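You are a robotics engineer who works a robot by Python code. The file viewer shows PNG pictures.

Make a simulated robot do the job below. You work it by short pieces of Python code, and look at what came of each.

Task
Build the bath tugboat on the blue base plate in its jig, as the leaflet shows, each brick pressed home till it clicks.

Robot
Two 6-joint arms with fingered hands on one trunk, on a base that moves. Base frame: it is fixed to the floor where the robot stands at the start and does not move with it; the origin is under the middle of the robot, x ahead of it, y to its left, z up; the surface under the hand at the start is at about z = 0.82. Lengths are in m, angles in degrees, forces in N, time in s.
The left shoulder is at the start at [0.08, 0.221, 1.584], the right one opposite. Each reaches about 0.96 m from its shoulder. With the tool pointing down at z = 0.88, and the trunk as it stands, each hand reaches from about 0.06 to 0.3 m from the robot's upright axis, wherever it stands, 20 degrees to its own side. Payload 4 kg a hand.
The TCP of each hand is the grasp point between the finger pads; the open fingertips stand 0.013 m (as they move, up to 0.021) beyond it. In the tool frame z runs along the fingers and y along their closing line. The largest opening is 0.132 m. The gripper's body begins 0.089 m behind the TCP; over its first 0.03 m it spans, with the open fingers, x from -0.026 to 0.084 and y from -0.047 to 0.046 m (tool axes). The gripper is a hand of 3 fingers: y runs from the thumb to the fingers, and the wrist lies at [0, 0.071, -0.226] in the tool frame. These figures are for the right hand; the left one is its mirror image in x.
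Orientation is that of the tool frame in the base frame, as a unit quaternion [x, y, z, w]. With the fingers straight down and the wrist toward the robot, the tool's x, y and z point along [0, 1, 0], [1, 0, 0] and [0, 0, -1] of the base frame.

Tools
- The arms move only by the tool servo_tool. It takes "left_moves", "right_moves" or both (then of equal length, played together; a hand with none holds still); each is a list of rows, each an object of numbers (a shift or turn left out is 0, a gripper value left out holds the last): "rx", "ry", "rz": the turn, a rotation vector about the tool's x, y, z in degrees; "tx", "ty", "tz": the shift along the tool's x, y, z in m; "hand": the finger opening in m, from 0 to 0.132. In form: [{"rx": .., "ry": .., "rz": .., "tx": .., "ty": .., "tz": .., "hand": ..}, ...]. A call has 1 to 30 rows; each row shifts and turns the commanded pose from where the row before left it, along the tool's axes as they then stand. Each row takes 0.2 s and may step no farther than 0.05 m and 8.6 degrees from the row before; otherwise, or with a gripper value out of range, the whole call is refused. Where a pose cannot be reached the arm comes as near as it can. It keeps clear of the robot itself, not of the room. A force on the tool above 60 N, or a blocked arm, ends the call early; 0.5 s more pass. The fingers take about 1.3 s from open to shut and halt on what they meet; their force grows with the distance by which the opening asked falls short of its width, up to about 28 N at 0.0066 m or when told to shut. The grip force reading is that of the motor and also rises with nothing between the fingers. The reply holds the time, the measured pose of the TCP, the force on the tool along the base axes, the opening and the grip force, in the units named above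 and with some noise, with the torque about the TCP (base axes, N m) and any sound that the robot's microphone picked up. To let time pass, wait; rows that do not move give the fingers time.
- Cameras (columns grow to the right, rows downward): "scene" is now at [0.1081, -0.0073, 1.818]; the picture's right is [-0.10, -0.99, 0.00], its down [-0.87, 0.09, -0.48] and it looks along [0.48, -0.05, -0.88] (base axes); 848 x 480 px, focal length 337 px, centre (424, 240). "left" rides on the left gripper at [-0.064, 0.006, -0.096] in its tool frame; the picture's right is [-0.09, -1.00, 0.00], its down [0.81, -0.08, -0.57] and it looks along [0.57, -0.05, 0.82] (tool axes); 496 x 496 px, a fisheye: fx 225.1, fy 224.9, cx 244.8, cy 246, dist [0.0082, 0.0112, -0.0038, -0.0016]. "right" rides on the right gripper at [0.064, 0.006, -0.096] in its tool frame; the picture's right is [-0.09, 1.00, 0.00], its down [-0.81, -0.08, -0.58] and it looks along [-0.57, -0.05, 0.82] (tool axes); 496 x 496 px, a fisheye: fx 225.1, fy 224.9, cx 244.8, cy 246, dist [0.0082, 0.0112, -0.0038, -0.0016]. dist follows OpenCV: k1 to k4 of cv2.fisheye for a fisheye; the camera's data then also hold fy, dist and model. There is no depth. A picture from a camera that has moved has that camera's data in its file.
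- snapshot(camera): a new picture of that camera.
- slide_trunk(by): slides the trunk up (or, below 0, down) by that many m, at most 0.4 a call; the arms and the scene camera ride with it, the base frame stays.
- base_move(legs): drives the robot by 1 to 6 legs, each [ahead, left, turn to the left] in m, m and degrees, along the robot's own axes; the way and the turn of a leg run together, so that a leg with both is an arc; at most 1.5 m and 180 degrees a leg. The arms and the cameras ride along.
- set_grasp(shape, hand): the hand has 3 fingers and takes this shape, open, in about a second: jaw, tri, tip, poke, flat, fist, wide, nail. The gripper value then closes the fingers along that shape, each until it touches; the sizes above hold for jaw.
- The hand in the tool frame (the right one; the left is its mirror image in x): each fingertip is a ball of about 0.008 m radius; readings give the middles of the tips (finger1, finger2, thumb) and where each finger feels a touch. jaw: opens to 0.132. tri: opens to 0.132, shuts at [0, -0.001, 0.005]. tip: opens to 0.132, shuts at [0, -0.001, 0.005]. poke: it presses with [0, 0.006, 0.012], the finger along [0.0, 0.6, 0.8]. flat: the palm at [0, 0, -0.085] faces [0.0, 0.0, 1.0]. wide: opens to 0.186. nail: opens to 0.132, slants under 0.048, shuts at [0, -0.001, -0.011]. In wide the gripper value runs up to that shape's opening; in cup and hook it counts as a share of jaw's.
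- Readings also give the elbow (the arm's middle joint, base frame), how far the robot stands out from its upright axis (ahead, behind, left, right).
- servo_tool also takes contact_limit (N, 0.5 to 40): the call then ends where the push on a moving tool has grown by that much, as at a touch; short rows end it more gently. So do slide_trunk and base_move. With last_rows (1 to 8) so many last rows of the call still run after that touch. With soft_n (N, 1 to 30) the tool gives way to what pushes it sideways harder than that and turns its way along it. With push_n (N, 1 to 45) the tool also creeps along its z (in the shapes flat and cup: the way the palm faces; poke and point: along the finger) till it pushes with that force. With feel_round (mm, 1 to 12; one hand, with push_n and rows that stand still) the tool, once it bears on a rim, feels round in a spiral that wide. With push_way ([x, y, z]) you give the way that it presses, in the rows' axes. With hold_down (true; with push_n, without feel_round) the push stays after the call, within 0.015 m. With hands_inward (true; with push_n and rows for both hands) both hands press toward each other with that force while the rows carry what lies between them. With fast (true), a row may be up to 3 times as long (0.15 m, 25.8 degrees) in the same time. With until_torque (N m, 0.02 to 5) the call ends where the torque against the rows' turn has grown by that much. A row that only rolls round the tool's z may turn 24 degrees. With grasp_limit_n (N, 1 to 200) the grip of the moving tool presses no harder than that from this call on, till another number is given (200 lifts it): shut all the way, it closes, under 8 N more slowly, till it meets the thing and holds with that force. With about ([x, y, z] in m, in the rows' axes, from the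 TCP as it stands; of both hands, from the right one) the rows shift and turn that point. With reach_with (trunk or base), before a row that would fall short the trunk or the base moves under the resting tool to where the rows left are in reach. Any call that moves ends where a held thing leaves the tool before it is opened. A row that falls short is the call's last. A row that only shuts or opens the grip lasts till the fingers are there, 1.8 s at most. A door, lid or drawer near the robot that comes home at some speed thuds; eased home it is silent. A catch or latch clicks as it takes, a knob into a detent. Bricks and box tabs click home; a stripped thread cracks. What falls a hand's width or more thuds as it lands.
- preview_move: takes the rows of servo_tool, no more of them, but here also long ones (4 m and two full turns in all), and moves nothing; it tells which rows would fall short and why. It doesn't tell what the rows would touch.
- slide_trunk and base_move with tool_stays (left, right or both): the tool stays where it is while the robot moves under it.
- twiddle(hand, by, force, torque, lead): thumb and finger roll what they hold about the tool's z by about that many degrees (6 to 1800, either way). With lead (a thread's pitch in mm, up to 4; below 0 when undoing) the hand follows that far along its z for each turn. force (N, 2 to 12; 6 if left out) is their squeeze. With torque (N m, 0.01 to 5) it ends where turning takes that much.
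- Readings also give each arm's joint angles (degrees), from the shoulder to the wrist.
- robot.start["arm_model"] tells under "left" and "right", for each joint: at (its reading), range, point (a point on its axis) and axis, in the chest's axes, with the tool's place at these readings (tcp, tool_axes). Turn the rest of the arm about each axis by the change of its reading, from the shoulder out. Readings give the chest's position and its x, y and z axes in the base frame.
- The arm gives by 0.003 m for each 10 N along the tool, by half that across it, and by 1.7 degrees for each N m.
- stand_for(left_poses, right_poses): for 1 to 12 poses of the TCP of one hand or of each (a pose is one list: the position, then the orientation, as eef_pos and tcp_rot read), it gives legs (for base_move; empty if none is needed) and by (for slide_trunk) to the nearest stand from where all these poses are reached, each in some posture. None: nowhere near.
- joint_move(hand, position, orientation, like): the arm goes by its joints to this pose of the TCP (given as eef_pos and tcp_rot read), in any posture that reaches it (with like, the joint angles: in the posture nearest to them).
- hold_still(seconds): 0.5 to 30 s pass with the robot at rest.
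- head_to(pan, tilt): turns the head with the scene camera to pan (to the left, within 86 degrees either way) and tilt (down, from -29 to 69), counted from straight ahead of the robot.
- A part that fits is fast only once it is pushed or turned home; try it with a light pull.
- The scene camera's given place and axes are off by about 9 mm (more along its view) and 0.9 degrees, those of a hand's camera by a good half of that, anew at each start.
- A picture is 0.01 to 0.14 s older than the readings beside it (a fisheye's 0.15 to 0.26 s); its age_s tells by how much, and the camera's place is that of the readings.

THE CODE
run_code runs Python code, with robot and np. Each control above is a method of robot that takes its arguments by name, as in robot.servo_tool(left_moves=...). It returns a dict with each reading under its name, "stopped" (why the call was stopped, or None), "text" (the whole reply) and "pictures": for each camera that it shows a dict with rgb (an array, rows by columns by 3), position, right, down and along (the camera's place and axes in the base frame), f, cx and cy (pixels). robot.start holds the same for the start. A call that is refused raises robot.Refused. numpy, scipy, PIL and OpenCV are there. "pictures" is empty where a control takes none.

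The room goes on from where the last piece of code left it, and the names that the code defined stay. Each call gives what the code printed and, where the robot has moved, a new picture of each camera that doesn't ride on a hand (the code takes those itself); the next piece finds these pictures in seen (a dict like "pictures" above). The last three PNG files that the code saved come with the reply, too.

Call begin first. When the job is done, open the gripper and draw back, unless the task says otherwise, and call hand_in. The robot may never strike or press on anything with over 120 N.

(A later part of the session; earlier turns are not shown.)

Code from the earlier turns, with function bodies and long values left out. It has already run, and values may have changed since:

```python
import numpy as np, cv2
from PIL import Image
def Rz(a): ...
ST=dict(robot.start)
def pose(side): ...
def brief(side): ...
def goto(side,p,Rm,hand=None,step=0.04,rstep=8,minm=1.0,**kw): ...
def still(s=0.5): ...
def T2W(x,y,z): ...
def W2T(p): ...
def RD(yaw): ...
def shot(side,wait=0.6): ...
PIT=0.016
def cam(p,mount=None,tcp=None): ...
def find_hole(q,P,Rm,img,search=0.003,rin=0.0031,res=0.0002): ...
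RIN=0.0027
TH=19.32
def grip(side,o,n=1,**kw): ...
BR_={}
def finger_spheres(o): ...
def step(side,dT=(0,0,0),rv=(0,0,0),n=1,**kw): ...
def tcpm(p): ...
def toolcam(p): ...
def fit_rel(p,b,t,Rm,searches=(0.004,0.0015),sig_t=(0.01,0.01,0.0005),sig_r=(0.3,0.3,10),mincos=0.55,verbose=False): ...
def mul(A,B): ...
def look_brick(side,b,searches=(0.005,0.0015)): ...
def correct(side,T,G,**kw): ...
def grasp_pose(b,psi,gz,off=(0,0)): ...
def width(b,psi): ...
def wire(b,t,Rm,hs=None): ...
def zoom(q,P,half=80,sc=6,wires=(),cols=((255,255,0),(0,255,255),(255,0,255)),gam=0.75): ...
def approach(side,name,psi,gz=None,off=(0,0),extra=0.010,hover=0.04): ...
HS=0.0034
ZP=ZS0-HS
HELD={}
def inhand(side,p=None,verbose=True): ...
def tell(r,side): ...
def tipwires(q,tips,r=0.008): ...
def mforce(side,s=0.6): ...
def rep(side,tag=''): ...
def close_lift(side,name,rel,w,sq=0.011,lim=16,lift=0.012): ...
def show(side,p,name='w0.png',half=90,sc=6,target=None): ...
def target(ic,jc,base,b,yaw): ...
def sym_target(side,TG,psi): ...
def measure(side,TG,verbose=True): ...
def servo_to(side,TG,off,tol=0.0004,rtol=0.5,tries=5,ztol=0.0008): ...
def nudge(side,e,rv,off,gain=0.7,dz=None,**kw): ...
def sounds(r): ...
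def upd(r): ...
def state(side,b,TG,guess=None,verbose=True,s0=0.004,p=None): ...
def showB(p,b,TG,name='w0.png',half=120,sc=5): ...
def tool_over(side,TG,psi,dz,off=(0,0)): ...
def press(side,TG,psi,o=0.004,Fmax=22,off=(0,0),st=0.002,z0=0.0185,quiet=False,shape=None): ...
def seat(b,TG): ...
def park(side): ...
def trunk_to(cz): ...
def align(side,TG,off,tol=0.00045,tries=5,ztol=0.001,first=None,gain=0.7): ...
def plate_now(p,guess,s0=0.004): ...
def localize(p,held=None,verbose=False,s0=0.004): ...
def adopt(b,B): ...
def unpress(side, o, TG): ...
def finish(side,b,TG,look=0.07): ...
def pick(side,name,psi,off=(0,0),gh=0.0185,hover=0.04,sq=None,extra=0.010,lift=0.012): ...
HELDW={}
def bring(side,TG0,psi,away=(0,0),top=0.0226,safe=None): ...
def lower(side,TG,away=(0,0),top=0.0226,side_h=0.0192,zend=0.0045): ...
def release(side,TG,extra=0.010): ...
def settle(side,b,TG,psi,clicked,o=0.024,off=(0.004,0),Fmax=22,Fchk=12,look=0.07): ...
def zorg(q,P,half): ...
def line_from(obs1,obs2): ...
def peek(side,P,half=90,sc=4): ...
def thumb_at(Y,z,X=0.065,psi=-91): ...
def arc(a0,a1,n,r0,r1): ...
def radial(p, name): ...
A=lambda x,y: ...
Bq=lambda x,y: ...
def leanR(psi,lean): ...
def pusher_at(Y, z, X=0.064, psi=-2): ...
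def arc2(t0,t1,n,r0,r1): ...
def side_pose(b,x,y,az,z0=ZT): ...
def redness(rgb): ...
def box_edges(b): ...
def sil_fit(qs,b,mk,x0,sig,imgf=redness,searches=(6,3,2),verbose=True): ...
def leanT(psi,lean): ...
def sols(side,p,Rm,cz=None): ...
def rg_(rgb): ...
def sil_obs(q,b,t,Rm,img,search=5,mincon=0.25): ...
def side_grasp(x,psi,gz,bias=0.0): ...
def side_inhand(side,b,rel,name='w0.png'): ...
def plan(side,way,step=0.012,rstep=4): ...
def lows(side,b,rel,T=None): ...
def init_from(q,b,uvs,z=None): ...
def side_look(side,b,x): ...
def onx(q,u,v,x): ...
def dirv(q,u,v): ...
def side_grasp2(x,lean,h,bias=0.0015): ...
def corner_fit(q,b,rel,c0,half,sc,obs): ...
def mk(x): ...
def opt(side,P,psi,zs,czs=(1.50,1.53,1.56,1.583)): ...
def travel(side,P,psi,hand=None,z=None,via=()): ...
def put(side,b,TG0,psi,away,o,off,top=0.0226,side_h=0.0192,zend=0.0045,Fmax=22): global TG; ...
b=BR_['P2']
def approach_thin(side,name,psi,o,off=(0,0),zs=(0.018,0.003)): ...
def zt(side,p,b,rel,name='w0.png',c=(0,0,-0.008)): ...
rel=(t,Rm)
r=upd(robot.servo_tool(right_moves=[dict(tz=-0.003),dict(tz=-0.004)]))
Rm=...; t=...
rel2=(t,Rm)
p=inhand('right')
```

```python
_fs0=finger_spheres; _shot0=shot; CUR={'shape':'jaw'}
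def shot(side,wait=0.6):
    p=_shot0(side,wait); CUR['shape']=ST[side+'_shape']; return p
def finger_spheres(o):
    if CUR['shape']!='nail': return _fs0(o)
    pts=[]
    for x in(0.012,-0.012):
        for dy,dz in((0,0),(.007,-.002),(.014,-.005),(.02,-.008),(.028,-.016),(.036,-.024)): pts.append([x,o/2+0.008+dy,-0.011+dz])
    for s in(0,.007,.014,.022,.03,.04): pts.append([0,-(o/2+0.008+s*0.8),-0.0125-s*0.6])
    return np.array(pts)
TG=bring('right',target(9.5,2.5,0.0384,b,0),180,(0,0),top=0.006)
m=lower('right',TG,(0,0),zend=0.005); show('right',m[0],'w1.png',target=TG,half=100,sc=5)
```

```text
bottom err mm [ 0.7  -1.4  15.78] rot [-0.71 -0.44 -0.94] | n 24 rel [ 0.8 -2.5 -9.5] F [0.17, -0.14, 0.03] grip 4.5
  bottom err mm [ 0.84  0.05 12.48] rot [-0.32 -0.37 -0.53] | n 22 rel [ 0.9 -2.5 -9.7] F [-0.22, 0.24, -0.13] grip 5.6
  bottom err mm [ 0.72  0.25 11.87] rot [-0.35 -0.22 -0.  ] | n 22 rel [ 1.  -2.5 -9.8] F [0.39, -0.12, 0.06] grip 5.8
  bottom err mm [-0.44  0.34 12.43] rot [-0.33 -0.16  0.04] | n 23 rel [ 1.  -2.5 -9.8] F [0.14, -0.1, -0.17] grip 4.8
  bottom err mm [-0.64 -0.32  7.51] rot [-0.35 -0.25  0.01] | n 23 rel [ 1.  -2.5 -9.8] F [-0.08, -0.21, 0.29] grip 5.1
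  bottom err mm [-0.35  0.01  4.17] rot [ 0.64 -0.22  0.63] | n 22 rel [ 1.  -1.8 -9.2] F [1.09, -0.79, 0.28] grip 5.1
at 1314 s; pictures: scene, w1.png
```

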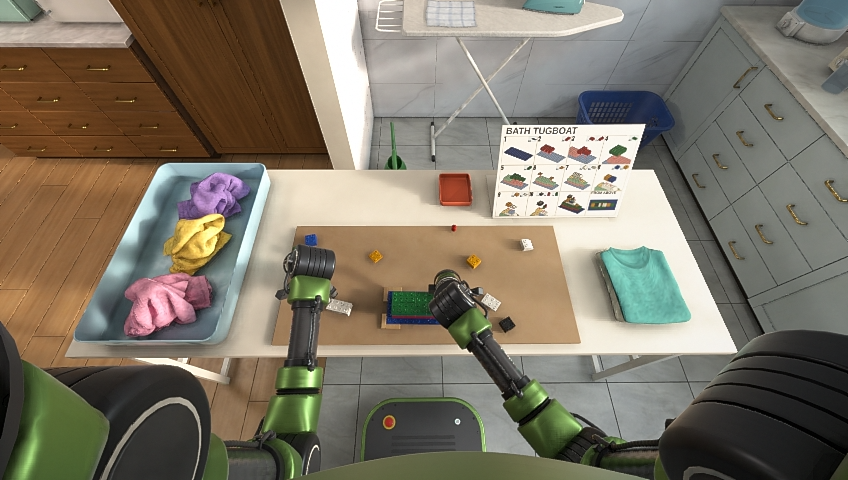

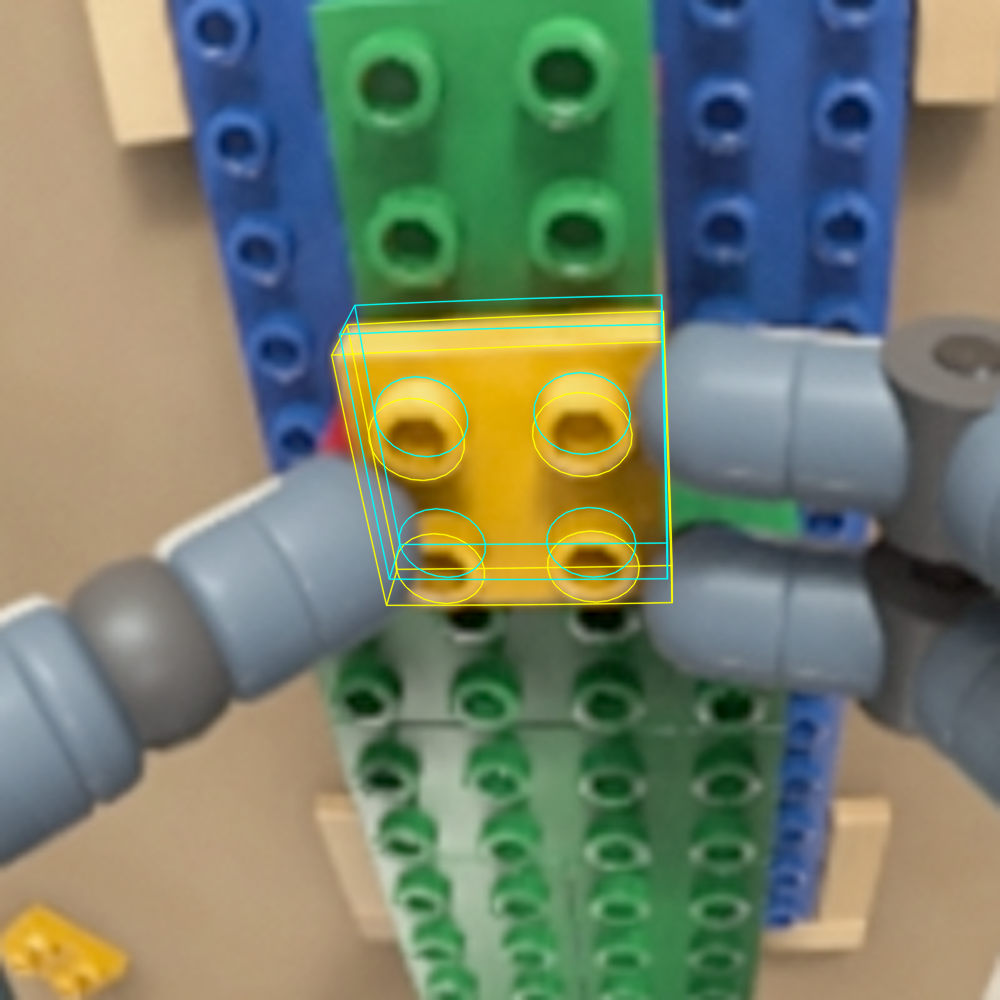

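```python
ck,p,e,rv=release('right',TG); print(ck)
if np.abs(e[:2]).max()<0.0012 and np.abs(rv).max()<6:
    step('right',(0,0,TG[0][2]+0.030-pose('right')[0][2]),n=4); upd(robot.set_grasp(shape='jaw',hand='right'))
    ck=press('right',TG,180,o=0.004,off=(0.001,0),Fmax=24,z0=0.0195) or ck
    unpress('right',0.004,TG); e,rv=finish('right',b,TG)
    if ck: seat(b,TG)
else: showB(p,b,TG)
```

```text
P2 top err mm [-0.18  0.15  3.71] rot [ 0.51 -1.12  0.18] | studs 4 res 0.07 nloc 24
False
  z over studs 18.7 F [-0.22  0.17 -0.29] tips z [5.7 5.1 5.2]
  z over studs 17.1 F [-0.54 -0.59  3.77] tips z [5.4 4.9 3.9]
  z over studs 16.7 F [-1.66 -1.8   7.1 ] tips z [5.4 4.9 4.6]
  z over studs 14.3 F [-2.3  -1.6   7.94] tips z [5.4 4.9 4.6]
  z over studs 13.9 F [-3.52 -2.82 11.63] tips z [5.4 4.9 4.6]
  z over studs 13.8 F [-3.76 -3.86 16.18] tips z [4.7 4.9 4.2]
  SOUND ['heard: click']
  z over studs 13.5 F [-2.35 -3.95 18.52] tips z [4.7 5.  3.1]
  P2 top err mm [ 0.01 -0.26  0.51] rot [ 0.44  0.01 -0.16] | studs 4 res 0.11 nloc 38
  plate offset mm [ 0.9 -0.1 -0.1]
at 1334 s; pictures: scene, w0.png
```

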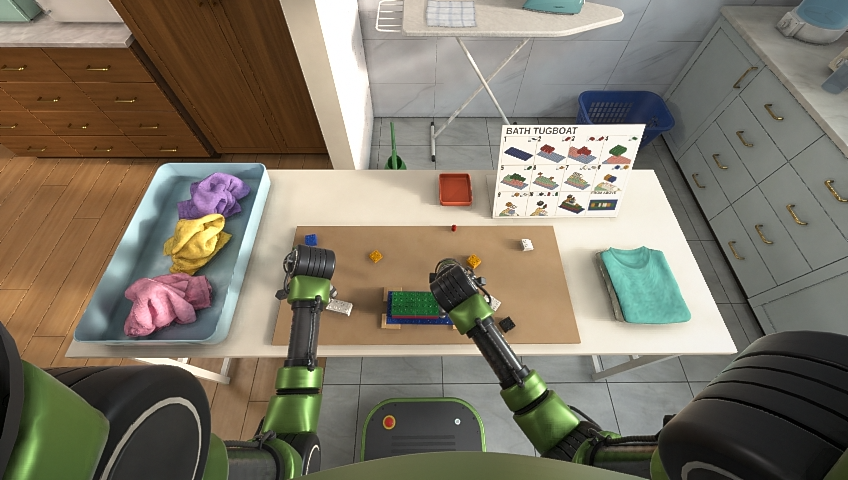

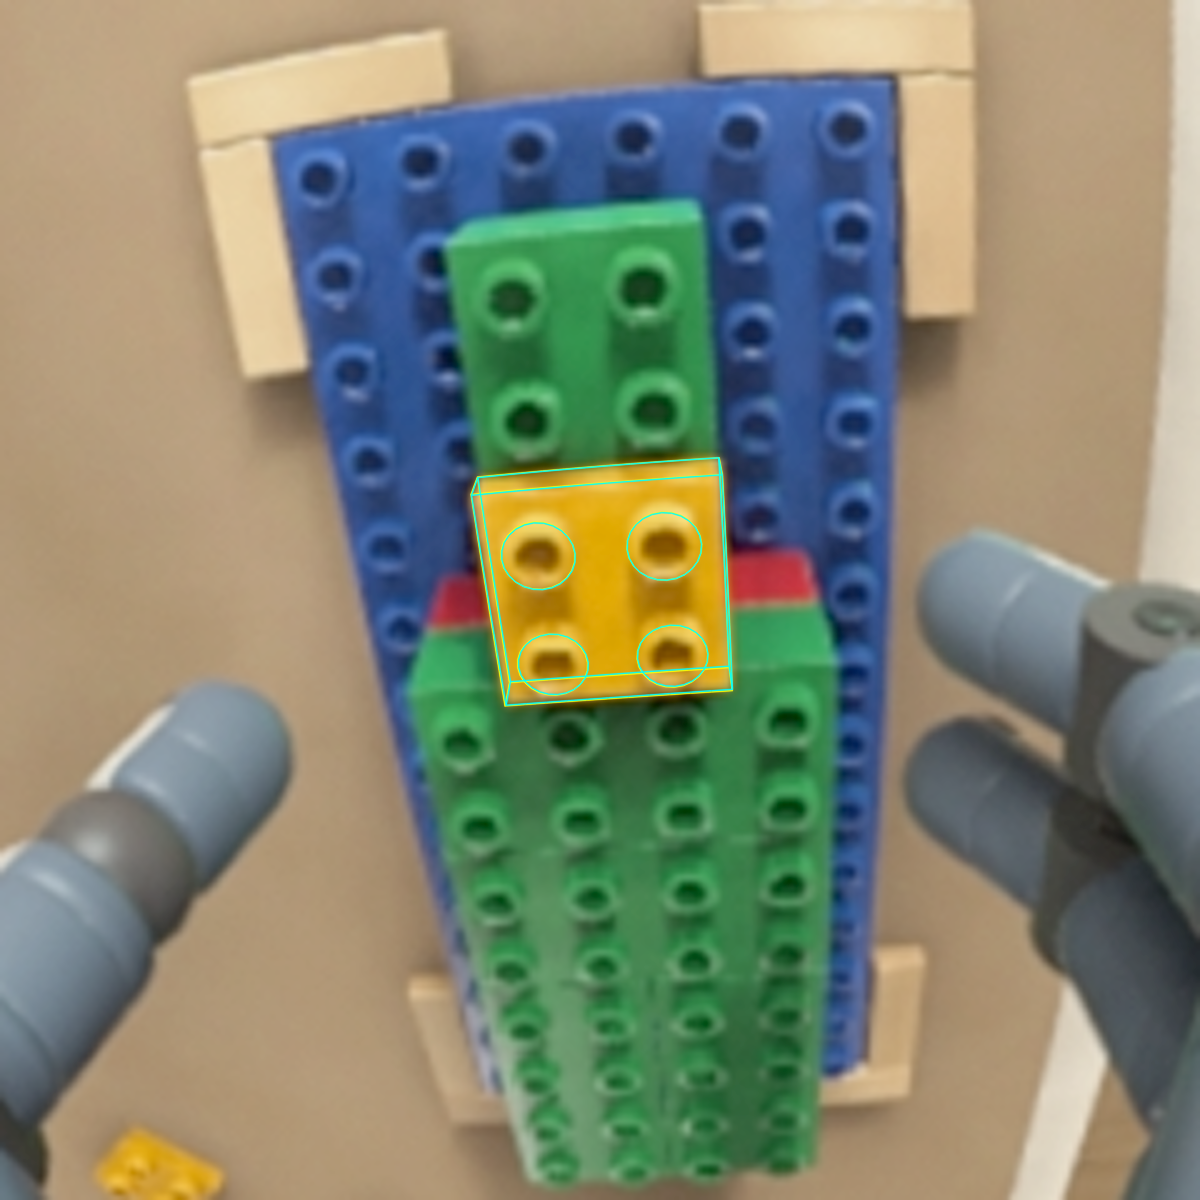

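```python
travel('right',(0.02,-0.29),125,z=0.97)
def pick_thin(side,name,psi,off=(0,0),w=0.032,z=0.925):
    b=BR_[name]; travel(side,(b['x'],b['y']),psi,z=z)
    upd(robot.set_grasp(shape='nail',hand=side)); grip(side,w+0.010,2)
    goto(side,T2W(b['x'],b['y'],0.868),RD(psi))
    p,rel=approach_thin(side,name,psi,w+0.010,off)
    upd(robot.servo_tool(**{side+'_moves':[{}]*6},push_n=3)); rep(side,'on mat'); p,T,rel=look_brick(side,b)
    upd(robot.servo_tool(**{side+'_moves':[dict(hand=w-0.016),{},{}]},push_n=3,grasp_limit_n=5)); rep(side,'closed')
    p=shot(side); t,Rm,n,res=fit_rel(p,b,*rel,searches=(0.004,0.001),sig_t=(0.003,0.003,0.002),sig_r=(3,3,5),verbose=True); rel=(t,Rm)
    r=upd(robot.servo_tool(**{side+'_moves':[dict(tz=-0.003),dict(tz=-0.004),dict(tz=-0.004)]})); print(r['stopped']); rep(side,'lifted')
    p=shot(side); t,Rm,n,res=fit_rel(p,b,rel[0]+[0,0,0.003],rel[1],searches=(0.004,0.001),sig_t=(0.003,0.003,0.004),sig_r=(3,3,5),verbose=True); zt(side,p,b,(t,Rm))
    ok=n>=3 and t[2]<-0.006 and ST[side+'_grip_force']>3
    if ok: HELD[side]=(b,(t,Rm)); HELDW[side]=w; b['on']='hand'
    return ok
b=BR_['P1']; print(pick_thin('left','P1',-136))
```

```text
rows 10 min margin 26 max dq 5 q4 min 106 end [   3.  -10.    0.  113.  -31.  -79. -128.]
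rows 6 min margin 41 max dq 6 q4 min 79 end [ -15.   14.    0.   79.  -35.  -72. -117.]
  studs 4 res 0.08 in tool mm [ 1.92 -0.73 24.9 ] yaw 0.78 tilt(x,y) [-0.06 -0.2 ]
  studs 4 res 0.08 in tool mm [-0.36 -0.4   8.59] yaw 0.46 tilt(x,y) [-0.07 -0.2 ]
  studs 4 res 0.12 in tool mm [ 0.49 -0.24 -6.41] yaw -0.24 tilt(x,y) [0.22 0.15]
on mat z 0.8309 F [-0.83  0.41  3.25] open 0.0421 grip 0.1 tips [[-12.0, 28.3, -11.1], [11.8, 29.8, -10.9], [0.0, -29.5, -12.4]] touch [None, None, [-0.0015, -0.0295, -0.001]]
  studs 4 res 0.15 in tool mm [  0.76  -0.19 -11.71] yaw -0.11 tilt(x,y) [0.21 0.06]
closed z 0.8309 F [-0.37  0.38  4.31] open 0.0257 grip 4.7 tips [[-12.1, 19.3, -10.2], [12.1, 19.7, -11.2], [-0.1, -20.8, -12.4]] touch [[-0.0118, 0.0154, -0.0072], [0.0118, 0.015, -0.0072], [0.0, -0.0153, -0.0085]]
  studs 4 res 0.03 in tool mm [  0.19  -1.29 -11.53] yaw -0.02 tilt(x,y) [-0.62  0.27]
None
lifted z 0.8410 F [ 0.27  0.07 -0.19] open 0.0226 grip 5.1 tips [[-11.9, 18.9, -10.9], [11.7, 19.6, -11.4], [0.2, -19.4, -13.0]] touch [[-0.012, 0.0143, -0.0039], [0.0118, 0.0145, -0.0035], [0.0006, -0.0169, -0.0032]]
  studs 4 res 0.10 in tool mm [ 0.9  -2.52 -7.89] yaw 0.92 tilt(x,y) [-0.97 -3.95]
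True
at 1355 s; pictures: scene, w0.png
```

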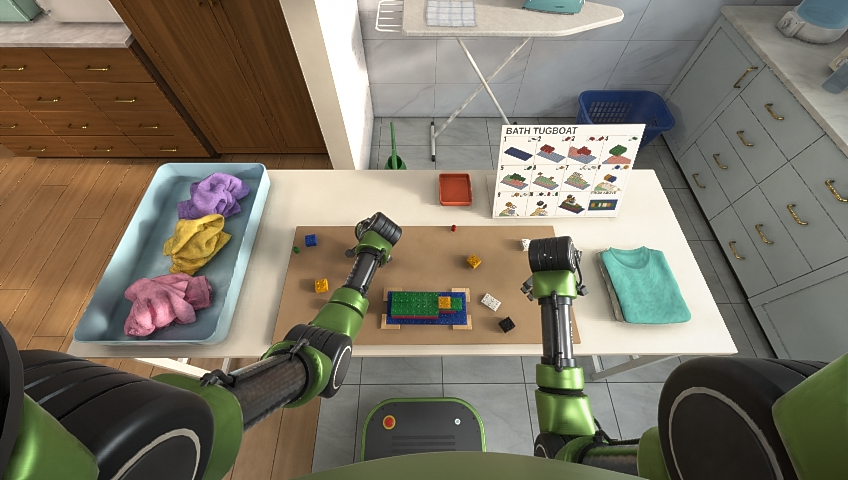

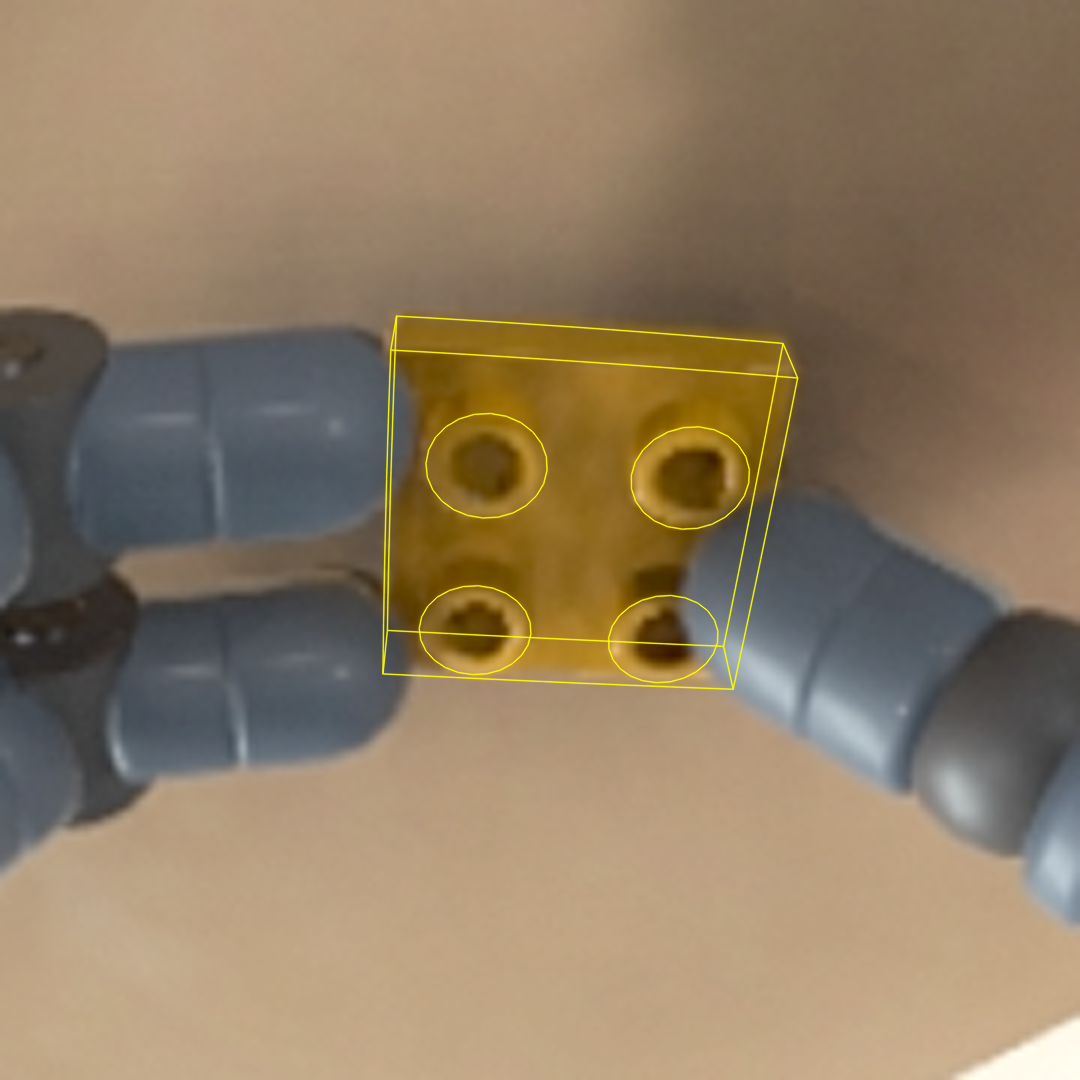

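```python
goto('left',T2W(0.10,0.13,0.842),RD(-180+0.01),step=0.015,rstep=5); rep('left'); p=inhand('left'); still(1.5); p=inhand('left')
rel=HELD['left'][1]
if rel[0][2]<-0.0072 and ST['left_grip_force']>3:
    TG=bring('left',target(1.5,2.5,0.0384,b,0),180,(0,0),top=0.006)
    m=lower('left',TG,(0,0),zend=0.005); show('left',m[0],'w1.png',target=TG,half=100,sc=5)
```

```text
z 0.8408 F [-0.05  0.05  0.02] open 0.0223 grip 5.0 tips [[-13.1, 20.5, -9.6], [12.0, 20.3, -9.7], [0.2, -19.4, -13.0]] touch [[-0.0125, 0.0149, -0.0024], [0.012, 0.0148, -0.0027], [-0.0003, -0.0172, -0.0025]]
  studs 4 res 0.14 in tool mm [ 0.75 -1.46 -7.96] yaw 0.59 tilt(x,y) [-0.86 -2.27]
  studs 4 res 0.13 in tool mm [ 0.71 -1.46 -8.02] yaw 0.52 tilt(x,y) [-0.73 -2.01]
  bottom err mm [-0.37 -2.05 22.15] rot [-0.12 -0.03 -0.05] | n 14 rel [ 0.9 -1.4 -7.8] F [-0.11, -0.16, -0.17] grip 4.9
  bottom err mm [-0.32 -0.21 12.4 ] rot [-0.21 -0.12 -0.11] | n 13 rel [ 1.  -1.4 -7.6] F [0.03, -0.18, 0.2] grip 4.7
  bottom err mm [ 0.24 -0.71  7.37] rot [-0.15 -0.05 -0.06] | n 12 rel [ 0.9 -1.5 -7.7] F [0.21, -0.29, 0.24] grip 4.8
  bottom err mm [ 0.04 -0.16  5.71] rot [-0.08  0.03 -0.13] | n 10 rel [ 0.9 -1.5 -7.7] F [0.06, -0.19, -0.07] grip 5.1
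at 1369 s; pictures: scene, w1.png
```

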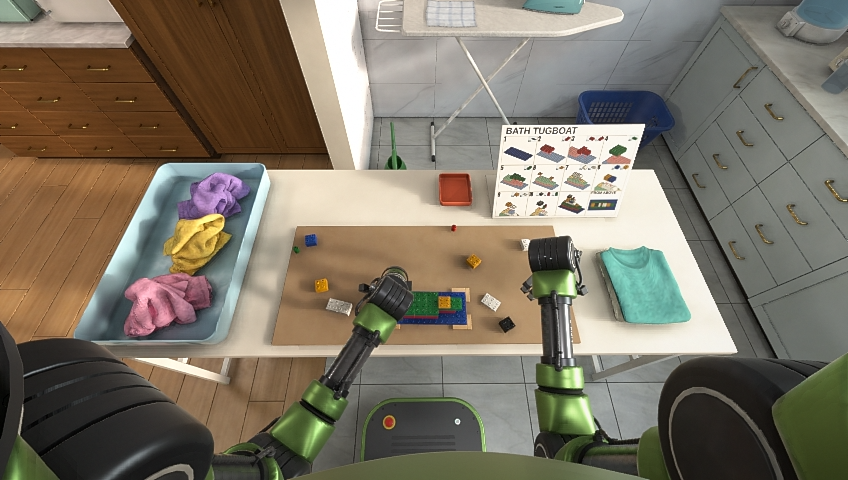

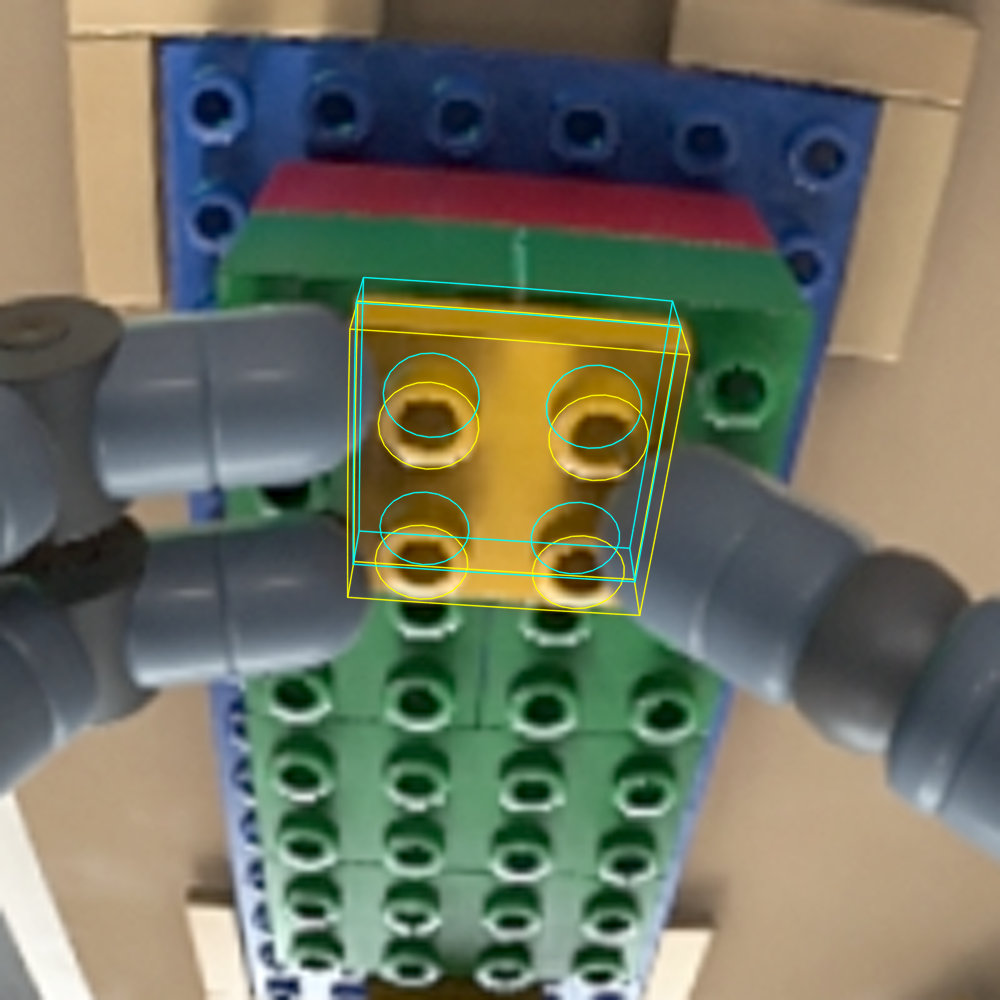

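```python
nudge('left',m[2],m[3],(0,0,0.0046)); m=measure('left',TG)
def drop_press_thin(side,b,TG,psi,off=(0.001,0),Fmax=24):
    ck,p,e,rv=release(side,TG); print(ck)
    if np.abs(e[:2]).max()<0.0012 and np.abs(rv).max()<7:
        step(side,(0,0,TG[0][2]+0.030-pose(side)[0][2]),n=4); upd(robot.set_grasp(shape='jaw',hand=side))
        ck=press(side,TG,psi,o=0.004,off=off,Fmax=Fmax,z0=0.0195) or ck
        unpress(side,0.004,TG); e,rv=finish(side,b,TG)
        if ck: seat(b,TG)
        print('clicked',ck)
    else: showB(p,b,TG); print('NOT PRESSED')
if np.abs(m[2][:2]).max()<0.0008: drop_press_thin('left',b,TG,180)
```

```text
bottom err mm [-0.1   0.4   4.34] rot [-0.14 -0.01 -0.03] | n 9 rel [ 1.  -1.5 -7.7] F [0.03, -0.01, -0.41] grip 4.7
  P1 top err mm [0.19 1.67 4.03] rot [-0.91  0.43  1.48] | studs 4 res 0.05 nloc 13
False
NOT PRESSED
at 1373 s; pictures: scene, w0.png
```

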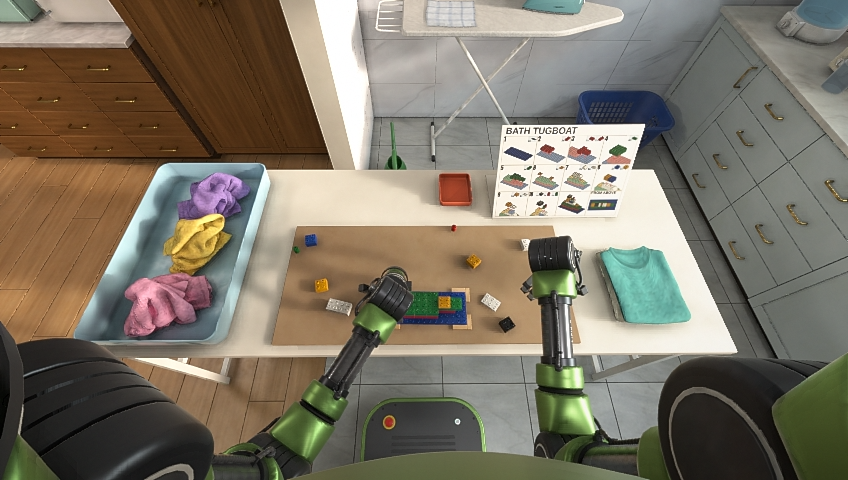

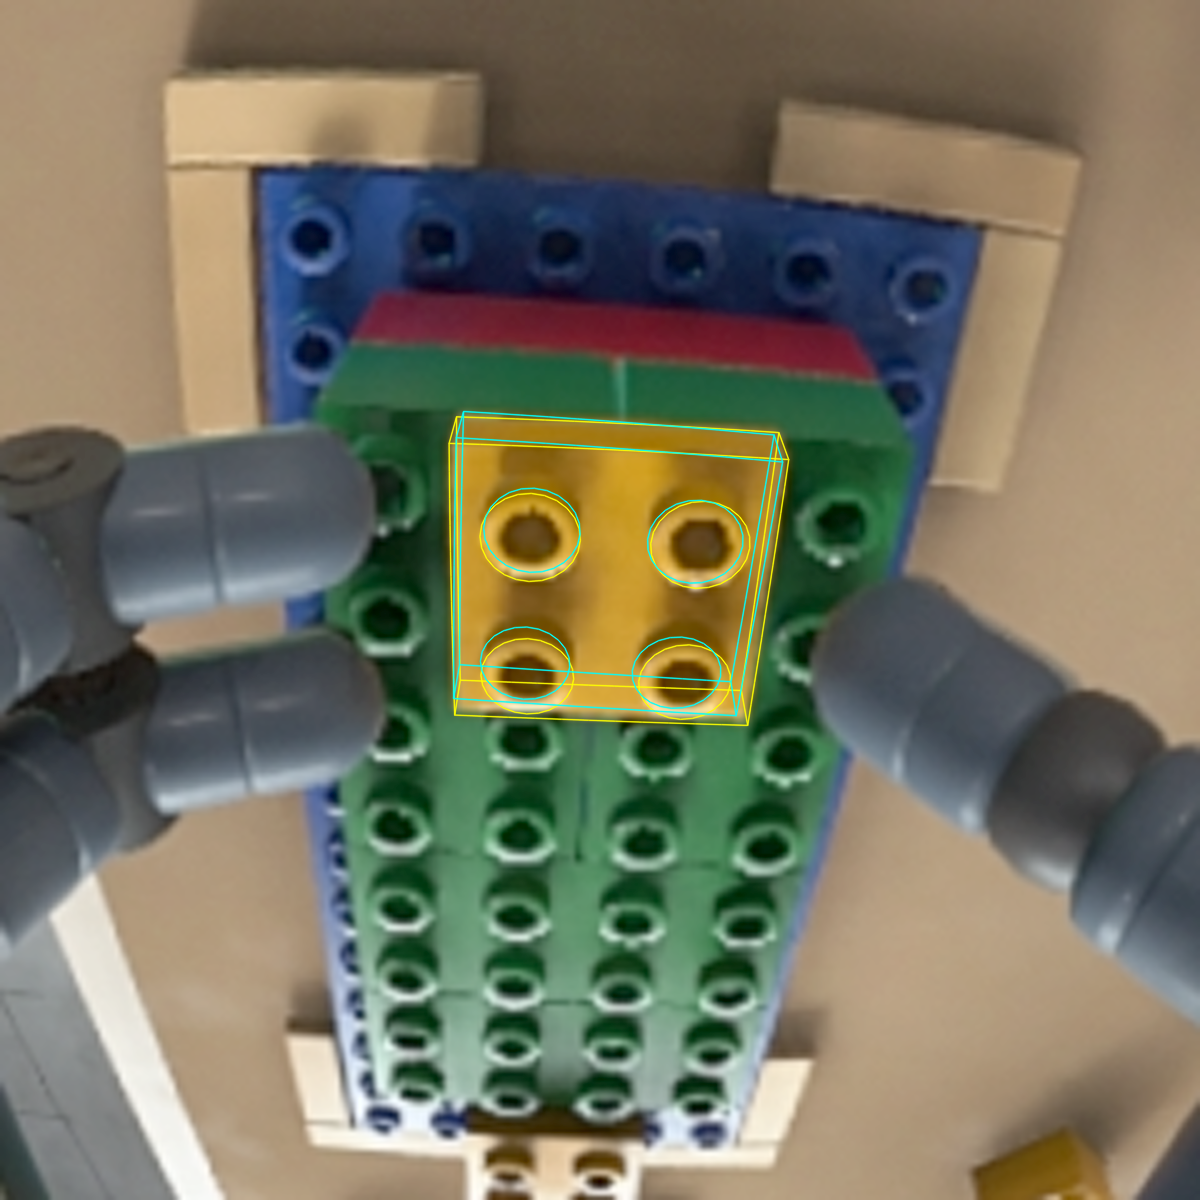

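```python
step('left',(0,0,TG[0][2]+0.030-pose('left')[0][2]),n=4); upd(robot.set_grasp(shape='jaw',hand='left')); grip('left',0.06,1)
p,T,e,rv=state('left',b,TG,guess=(TG[0]+Rz(np.radians(TH))@[0,0.0017,0.004],TG[1])); Bn=p['B']
grip('left',0.004,2)
RT=Rz(np.radians(TH))
def ball(side,T,k,p): return W2T(T[0]+T[1]@p['tips'][k])
# finger 2 (tool +x, toward -Y) pushes
zb=TG[0][2]-0.0045-0.0064+0.0075
goto('left',T2W(0.0115,0.096+0.008+0.012+0.006,TG[0][2]+0.028),RD(180),minm=-1)
goto('left',T2W(0.0115,0.096+0.008+0.012+0.006,zb+0.005),RD(180),step=0.006,minm=-1,contact_limit=3)
p,T,e,rv=state('left',b,TG,guess=Bn); print(ball('left',T,1,p),zb,ST['left_mean force']); showB(p,b,TG)
```

```text
P1 top err mm [0.04 1.93 4.5 ] rot [0.49 0.6  1.49] | studs 4 res 0.03 nloc 26
localize: too few studs
Traceback (most recent call last):
  File "code133", line 10, in <module>
    p,T,e,rv=state('left',b,TG,guess=Bn); print(ball('left',T,1,p),zb,ST['left_mean force']); showB(p,b,TG)
             ~~~~~^^^^^^^^^^^^^^^^^^^^^^
  File "code60", line 16, in state
    T=localize(p,(b,mul(inv(tcpm(p)),B0)))
  File "code68", line 9, in localize
    if p['nloc']<3: raise RuntimeError('not localised')
                    ^^^^^^^^^^^^^^^^^^^^^^^^^^^^^^^^^^^
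RuntimeError: not localised
at 1384 s; pictures: scene
```

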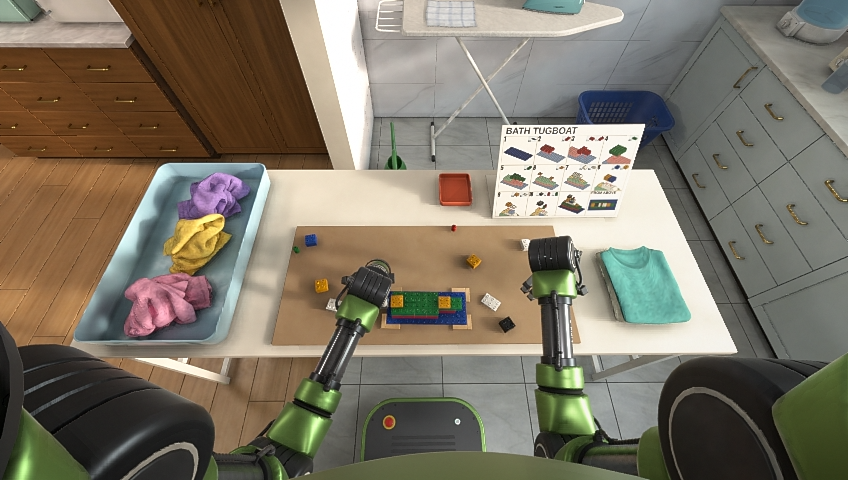

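```python
p=shot('left'); q=cam(p,tcp=tcpm(p)); brief('left')
Image.fromarray(zoom(q,TG[0],120,5,[wire(b,*Bn),wire(b,*TG)])).save('w0.png'); print(ball('left',tcpm(p),1,p),zb)
```

```text
left t 1384.2 p [0.664  0.0295 0.889 ] yaw -160.5 z [-0.003  0.01  -1.   ] F [0.2, 0.5, -0.1] open 0.0039 grip 0.1 q [-20.8, -12.3, 0.0, 102.8, -16.3, -53.4, -154.9] stopped None
[0.00322557 0.11007051 0.88479252] 0.8844
at 1384 s; pictures: scene, w0.png
```

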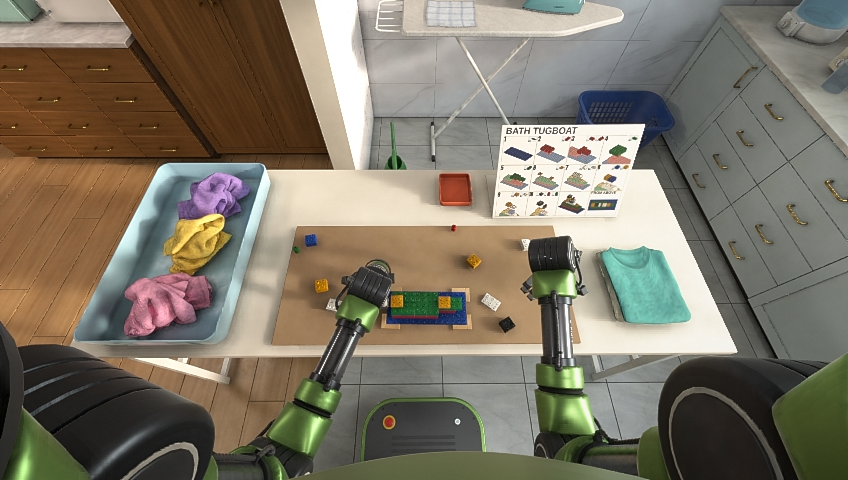

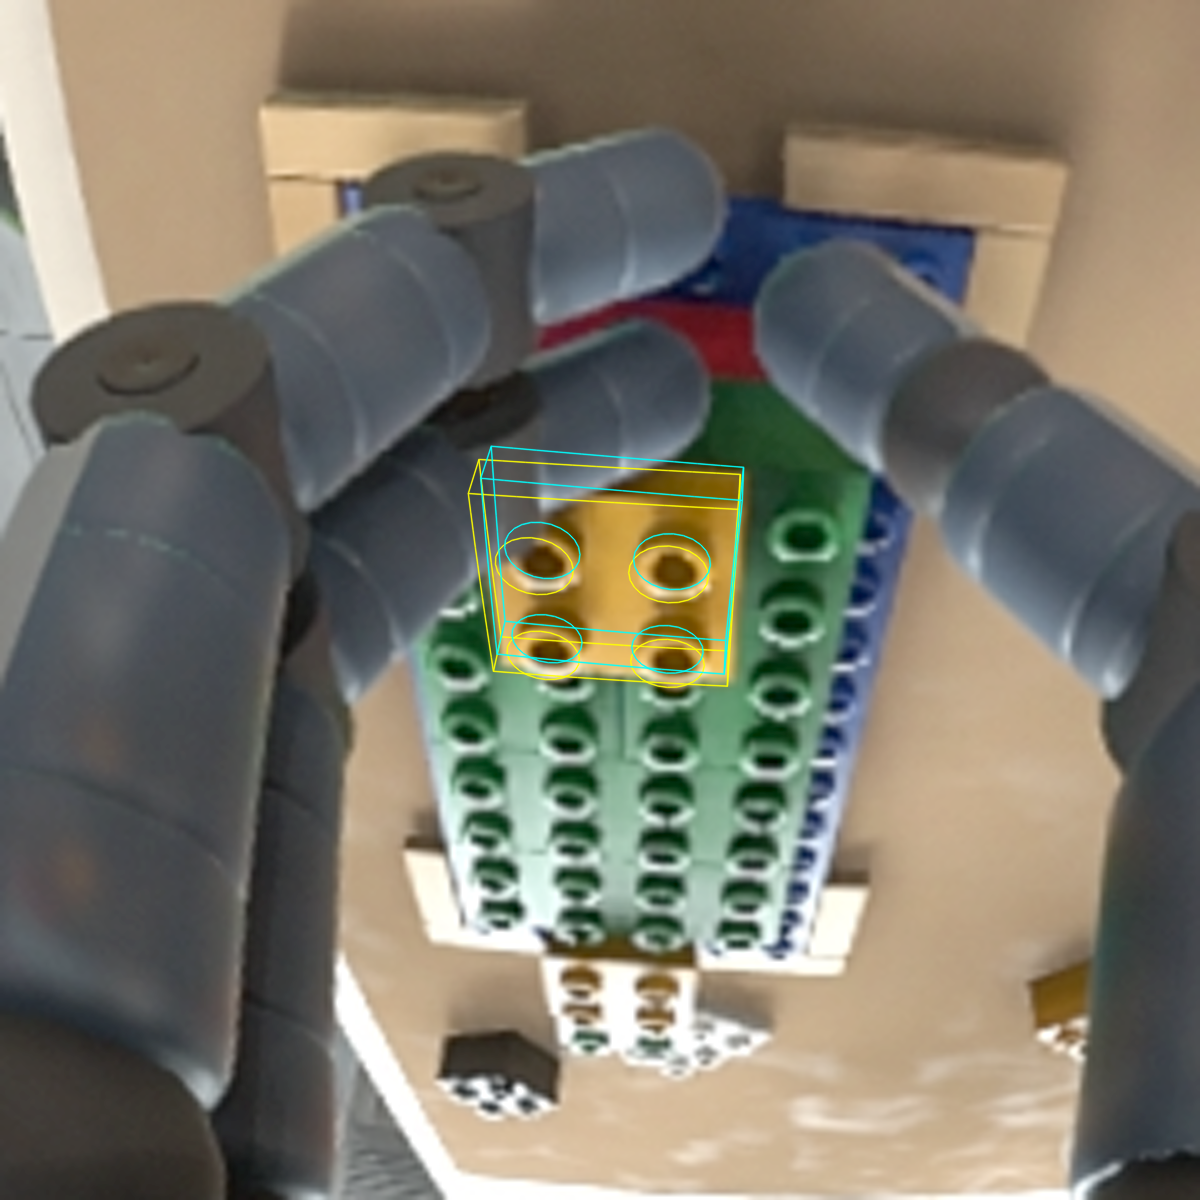

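```python
gs=[T2W((j-2.5)*PIT,(6.5-i)*PIT,ZP+0.0384+HS) for i,j in((1,4),(2,4),(3,4),(3,1),(4,2),(4,3),(4,4))]
def relm(p):
    q=cam(p,tcp=tcpm(p)); img=p['rgb'].astype(np.float32).max(2)
    g=[find_hole(q,P,RT,img,0.003,RIN) for P in gs]; g=np.array([f if f is not None and f[2]>0.4 else (np.nan,)*3 for f in g])
    s=[find_hole(q,Bn[0]+Bn[1]@st,RT,img,0.004,RIN) for st in b['studs']]; s=np.array([f if f is not None and f[2]>0.4 else (np.nan,)*3 for f in s])
    return g[:,:2],s[:,:2]
g0,s0=relm(p); print((g0*1000).round(2).T,(s0*1000).round(2).T)
def track():
    p=shot('left'); g,s=relm(p); dg=np.nanmedian(g-g0,0); ds=s-s0-dg; d=np.nanmean(ds,0)
    print('ball',(ball('left',tcpm(p),1,p)*1000).round(1),'P1 moved',(d*1000).round(2),'per stud Y',(ds[:,1]*1000).round(1),'F',ST['left_mean force']); return p,d
step('left',(0,-0.003,0),n=2); p,d=track()
for k in range(8):
    if d[1]<-0.0013: break
    step('left',(0,-0.0007,0)); p,d=track()
q=cam(p,tcp=tcpm(p)); Image.fromarray(zoom(q,TG[0],120,5,[wire(b,*Bn),wire(b,*TG)])).save('w0.png')
```

```text
[[ 0.46  0.5   0.54  0.93  0.81  0.69  0.52]
 [-0.06  0.02  0.3   0.25  0.45  0.44  0.36]] [[0.61 0.72 1.11 0.93]
 [0.49 0.46 0.53 0.54]]
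ball [  3.1 108.  885. ] P1 moved [-0.06 -0.12] per stud Y [ 0.  -0.2 -0.2 -0.1] F [-0.34, 0.31, 0.17]
ball [  3.  107.7 885.5] P1 moved [-0.12 -0.13] per stud Y [-0.1 -0.2 -0.1 -0.1] F [0.28, -0.27, -0.08]
ball [  5.  107.4 886.1] P1 moved [-0.28  0.26] per stud Y [0.3 0.1 0.3 0.3] F [0.07, 0.5, 0.2]
ball [  3.1 107.3 885.7] P1 moved [-0.28  0.18] per stud Y [ 0.3 -0.   0.4  0. ] F [-0.3, -0.05, -0.01]
ball [  3.2 104.8 885.4] P1 moved [-0.1  -0.19] per stud Y [-0.4 -0.2 -0.  -0.2] F [-0.21, 0.05, -0.49]
ball [  3.1 104.8 885.5] P1 moved [-0.13 -0.08] per stud Y [-0.2 -0.  -0.  -0.1] F [0.09, 0.09, -0.01]
ball [  3.1 104.8 885.5] P1 moved [-0.12 -0.12] per stud Y [-0.3 -0.1 -0.  -0.1] F [0.29, 0.03, -0.28]
ball [  4.1 103.9 885.3] P1 moved [ 1.14 -2.51] per stud Y [-1.9 -1.7 -3.4 -3.1] F [0.15, -0.08, 0.13]
at 1393 s; pictures: scene, w0.png
```

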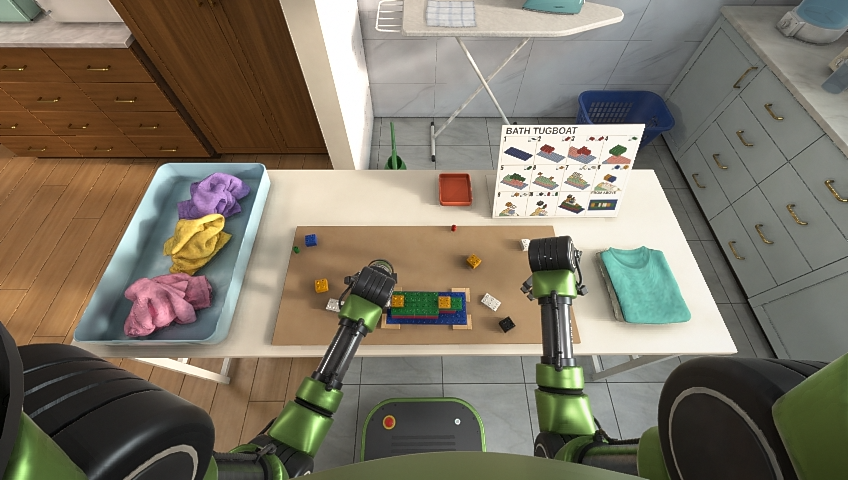

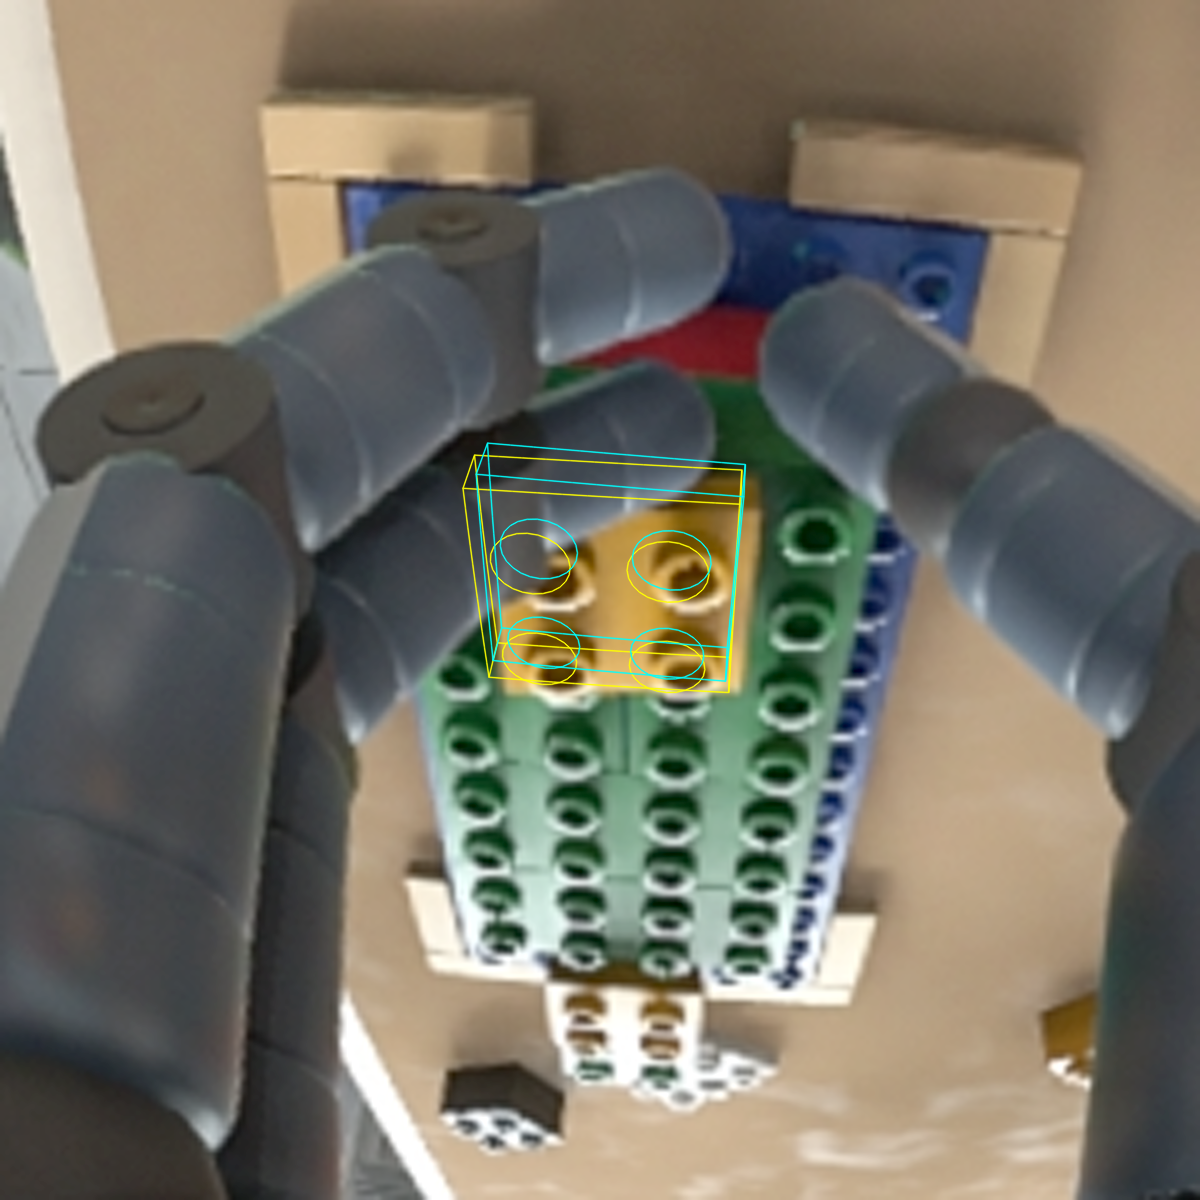

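```python
step('left',(0,0.006,0),n=2); step('left',(0,0,0.03),n=3)
goto('left',*tool_over('left',TG,180,0.030),hand=0.06,minm=-1)
p,T,e,rv=state('left',b,TG,guess=(TG[0]+RT@[0.001,-0.0007,0.004],TG[1])); Bn=p['B']; showB(p,b,TG)
```

```text
P1 top err mm [ 1.34 -0.55  4.07] rot [0.12 5.48 0.48] | studs 4 res 0.12 nloc 28
at 1397 s; pictures: scene, w0.png
```

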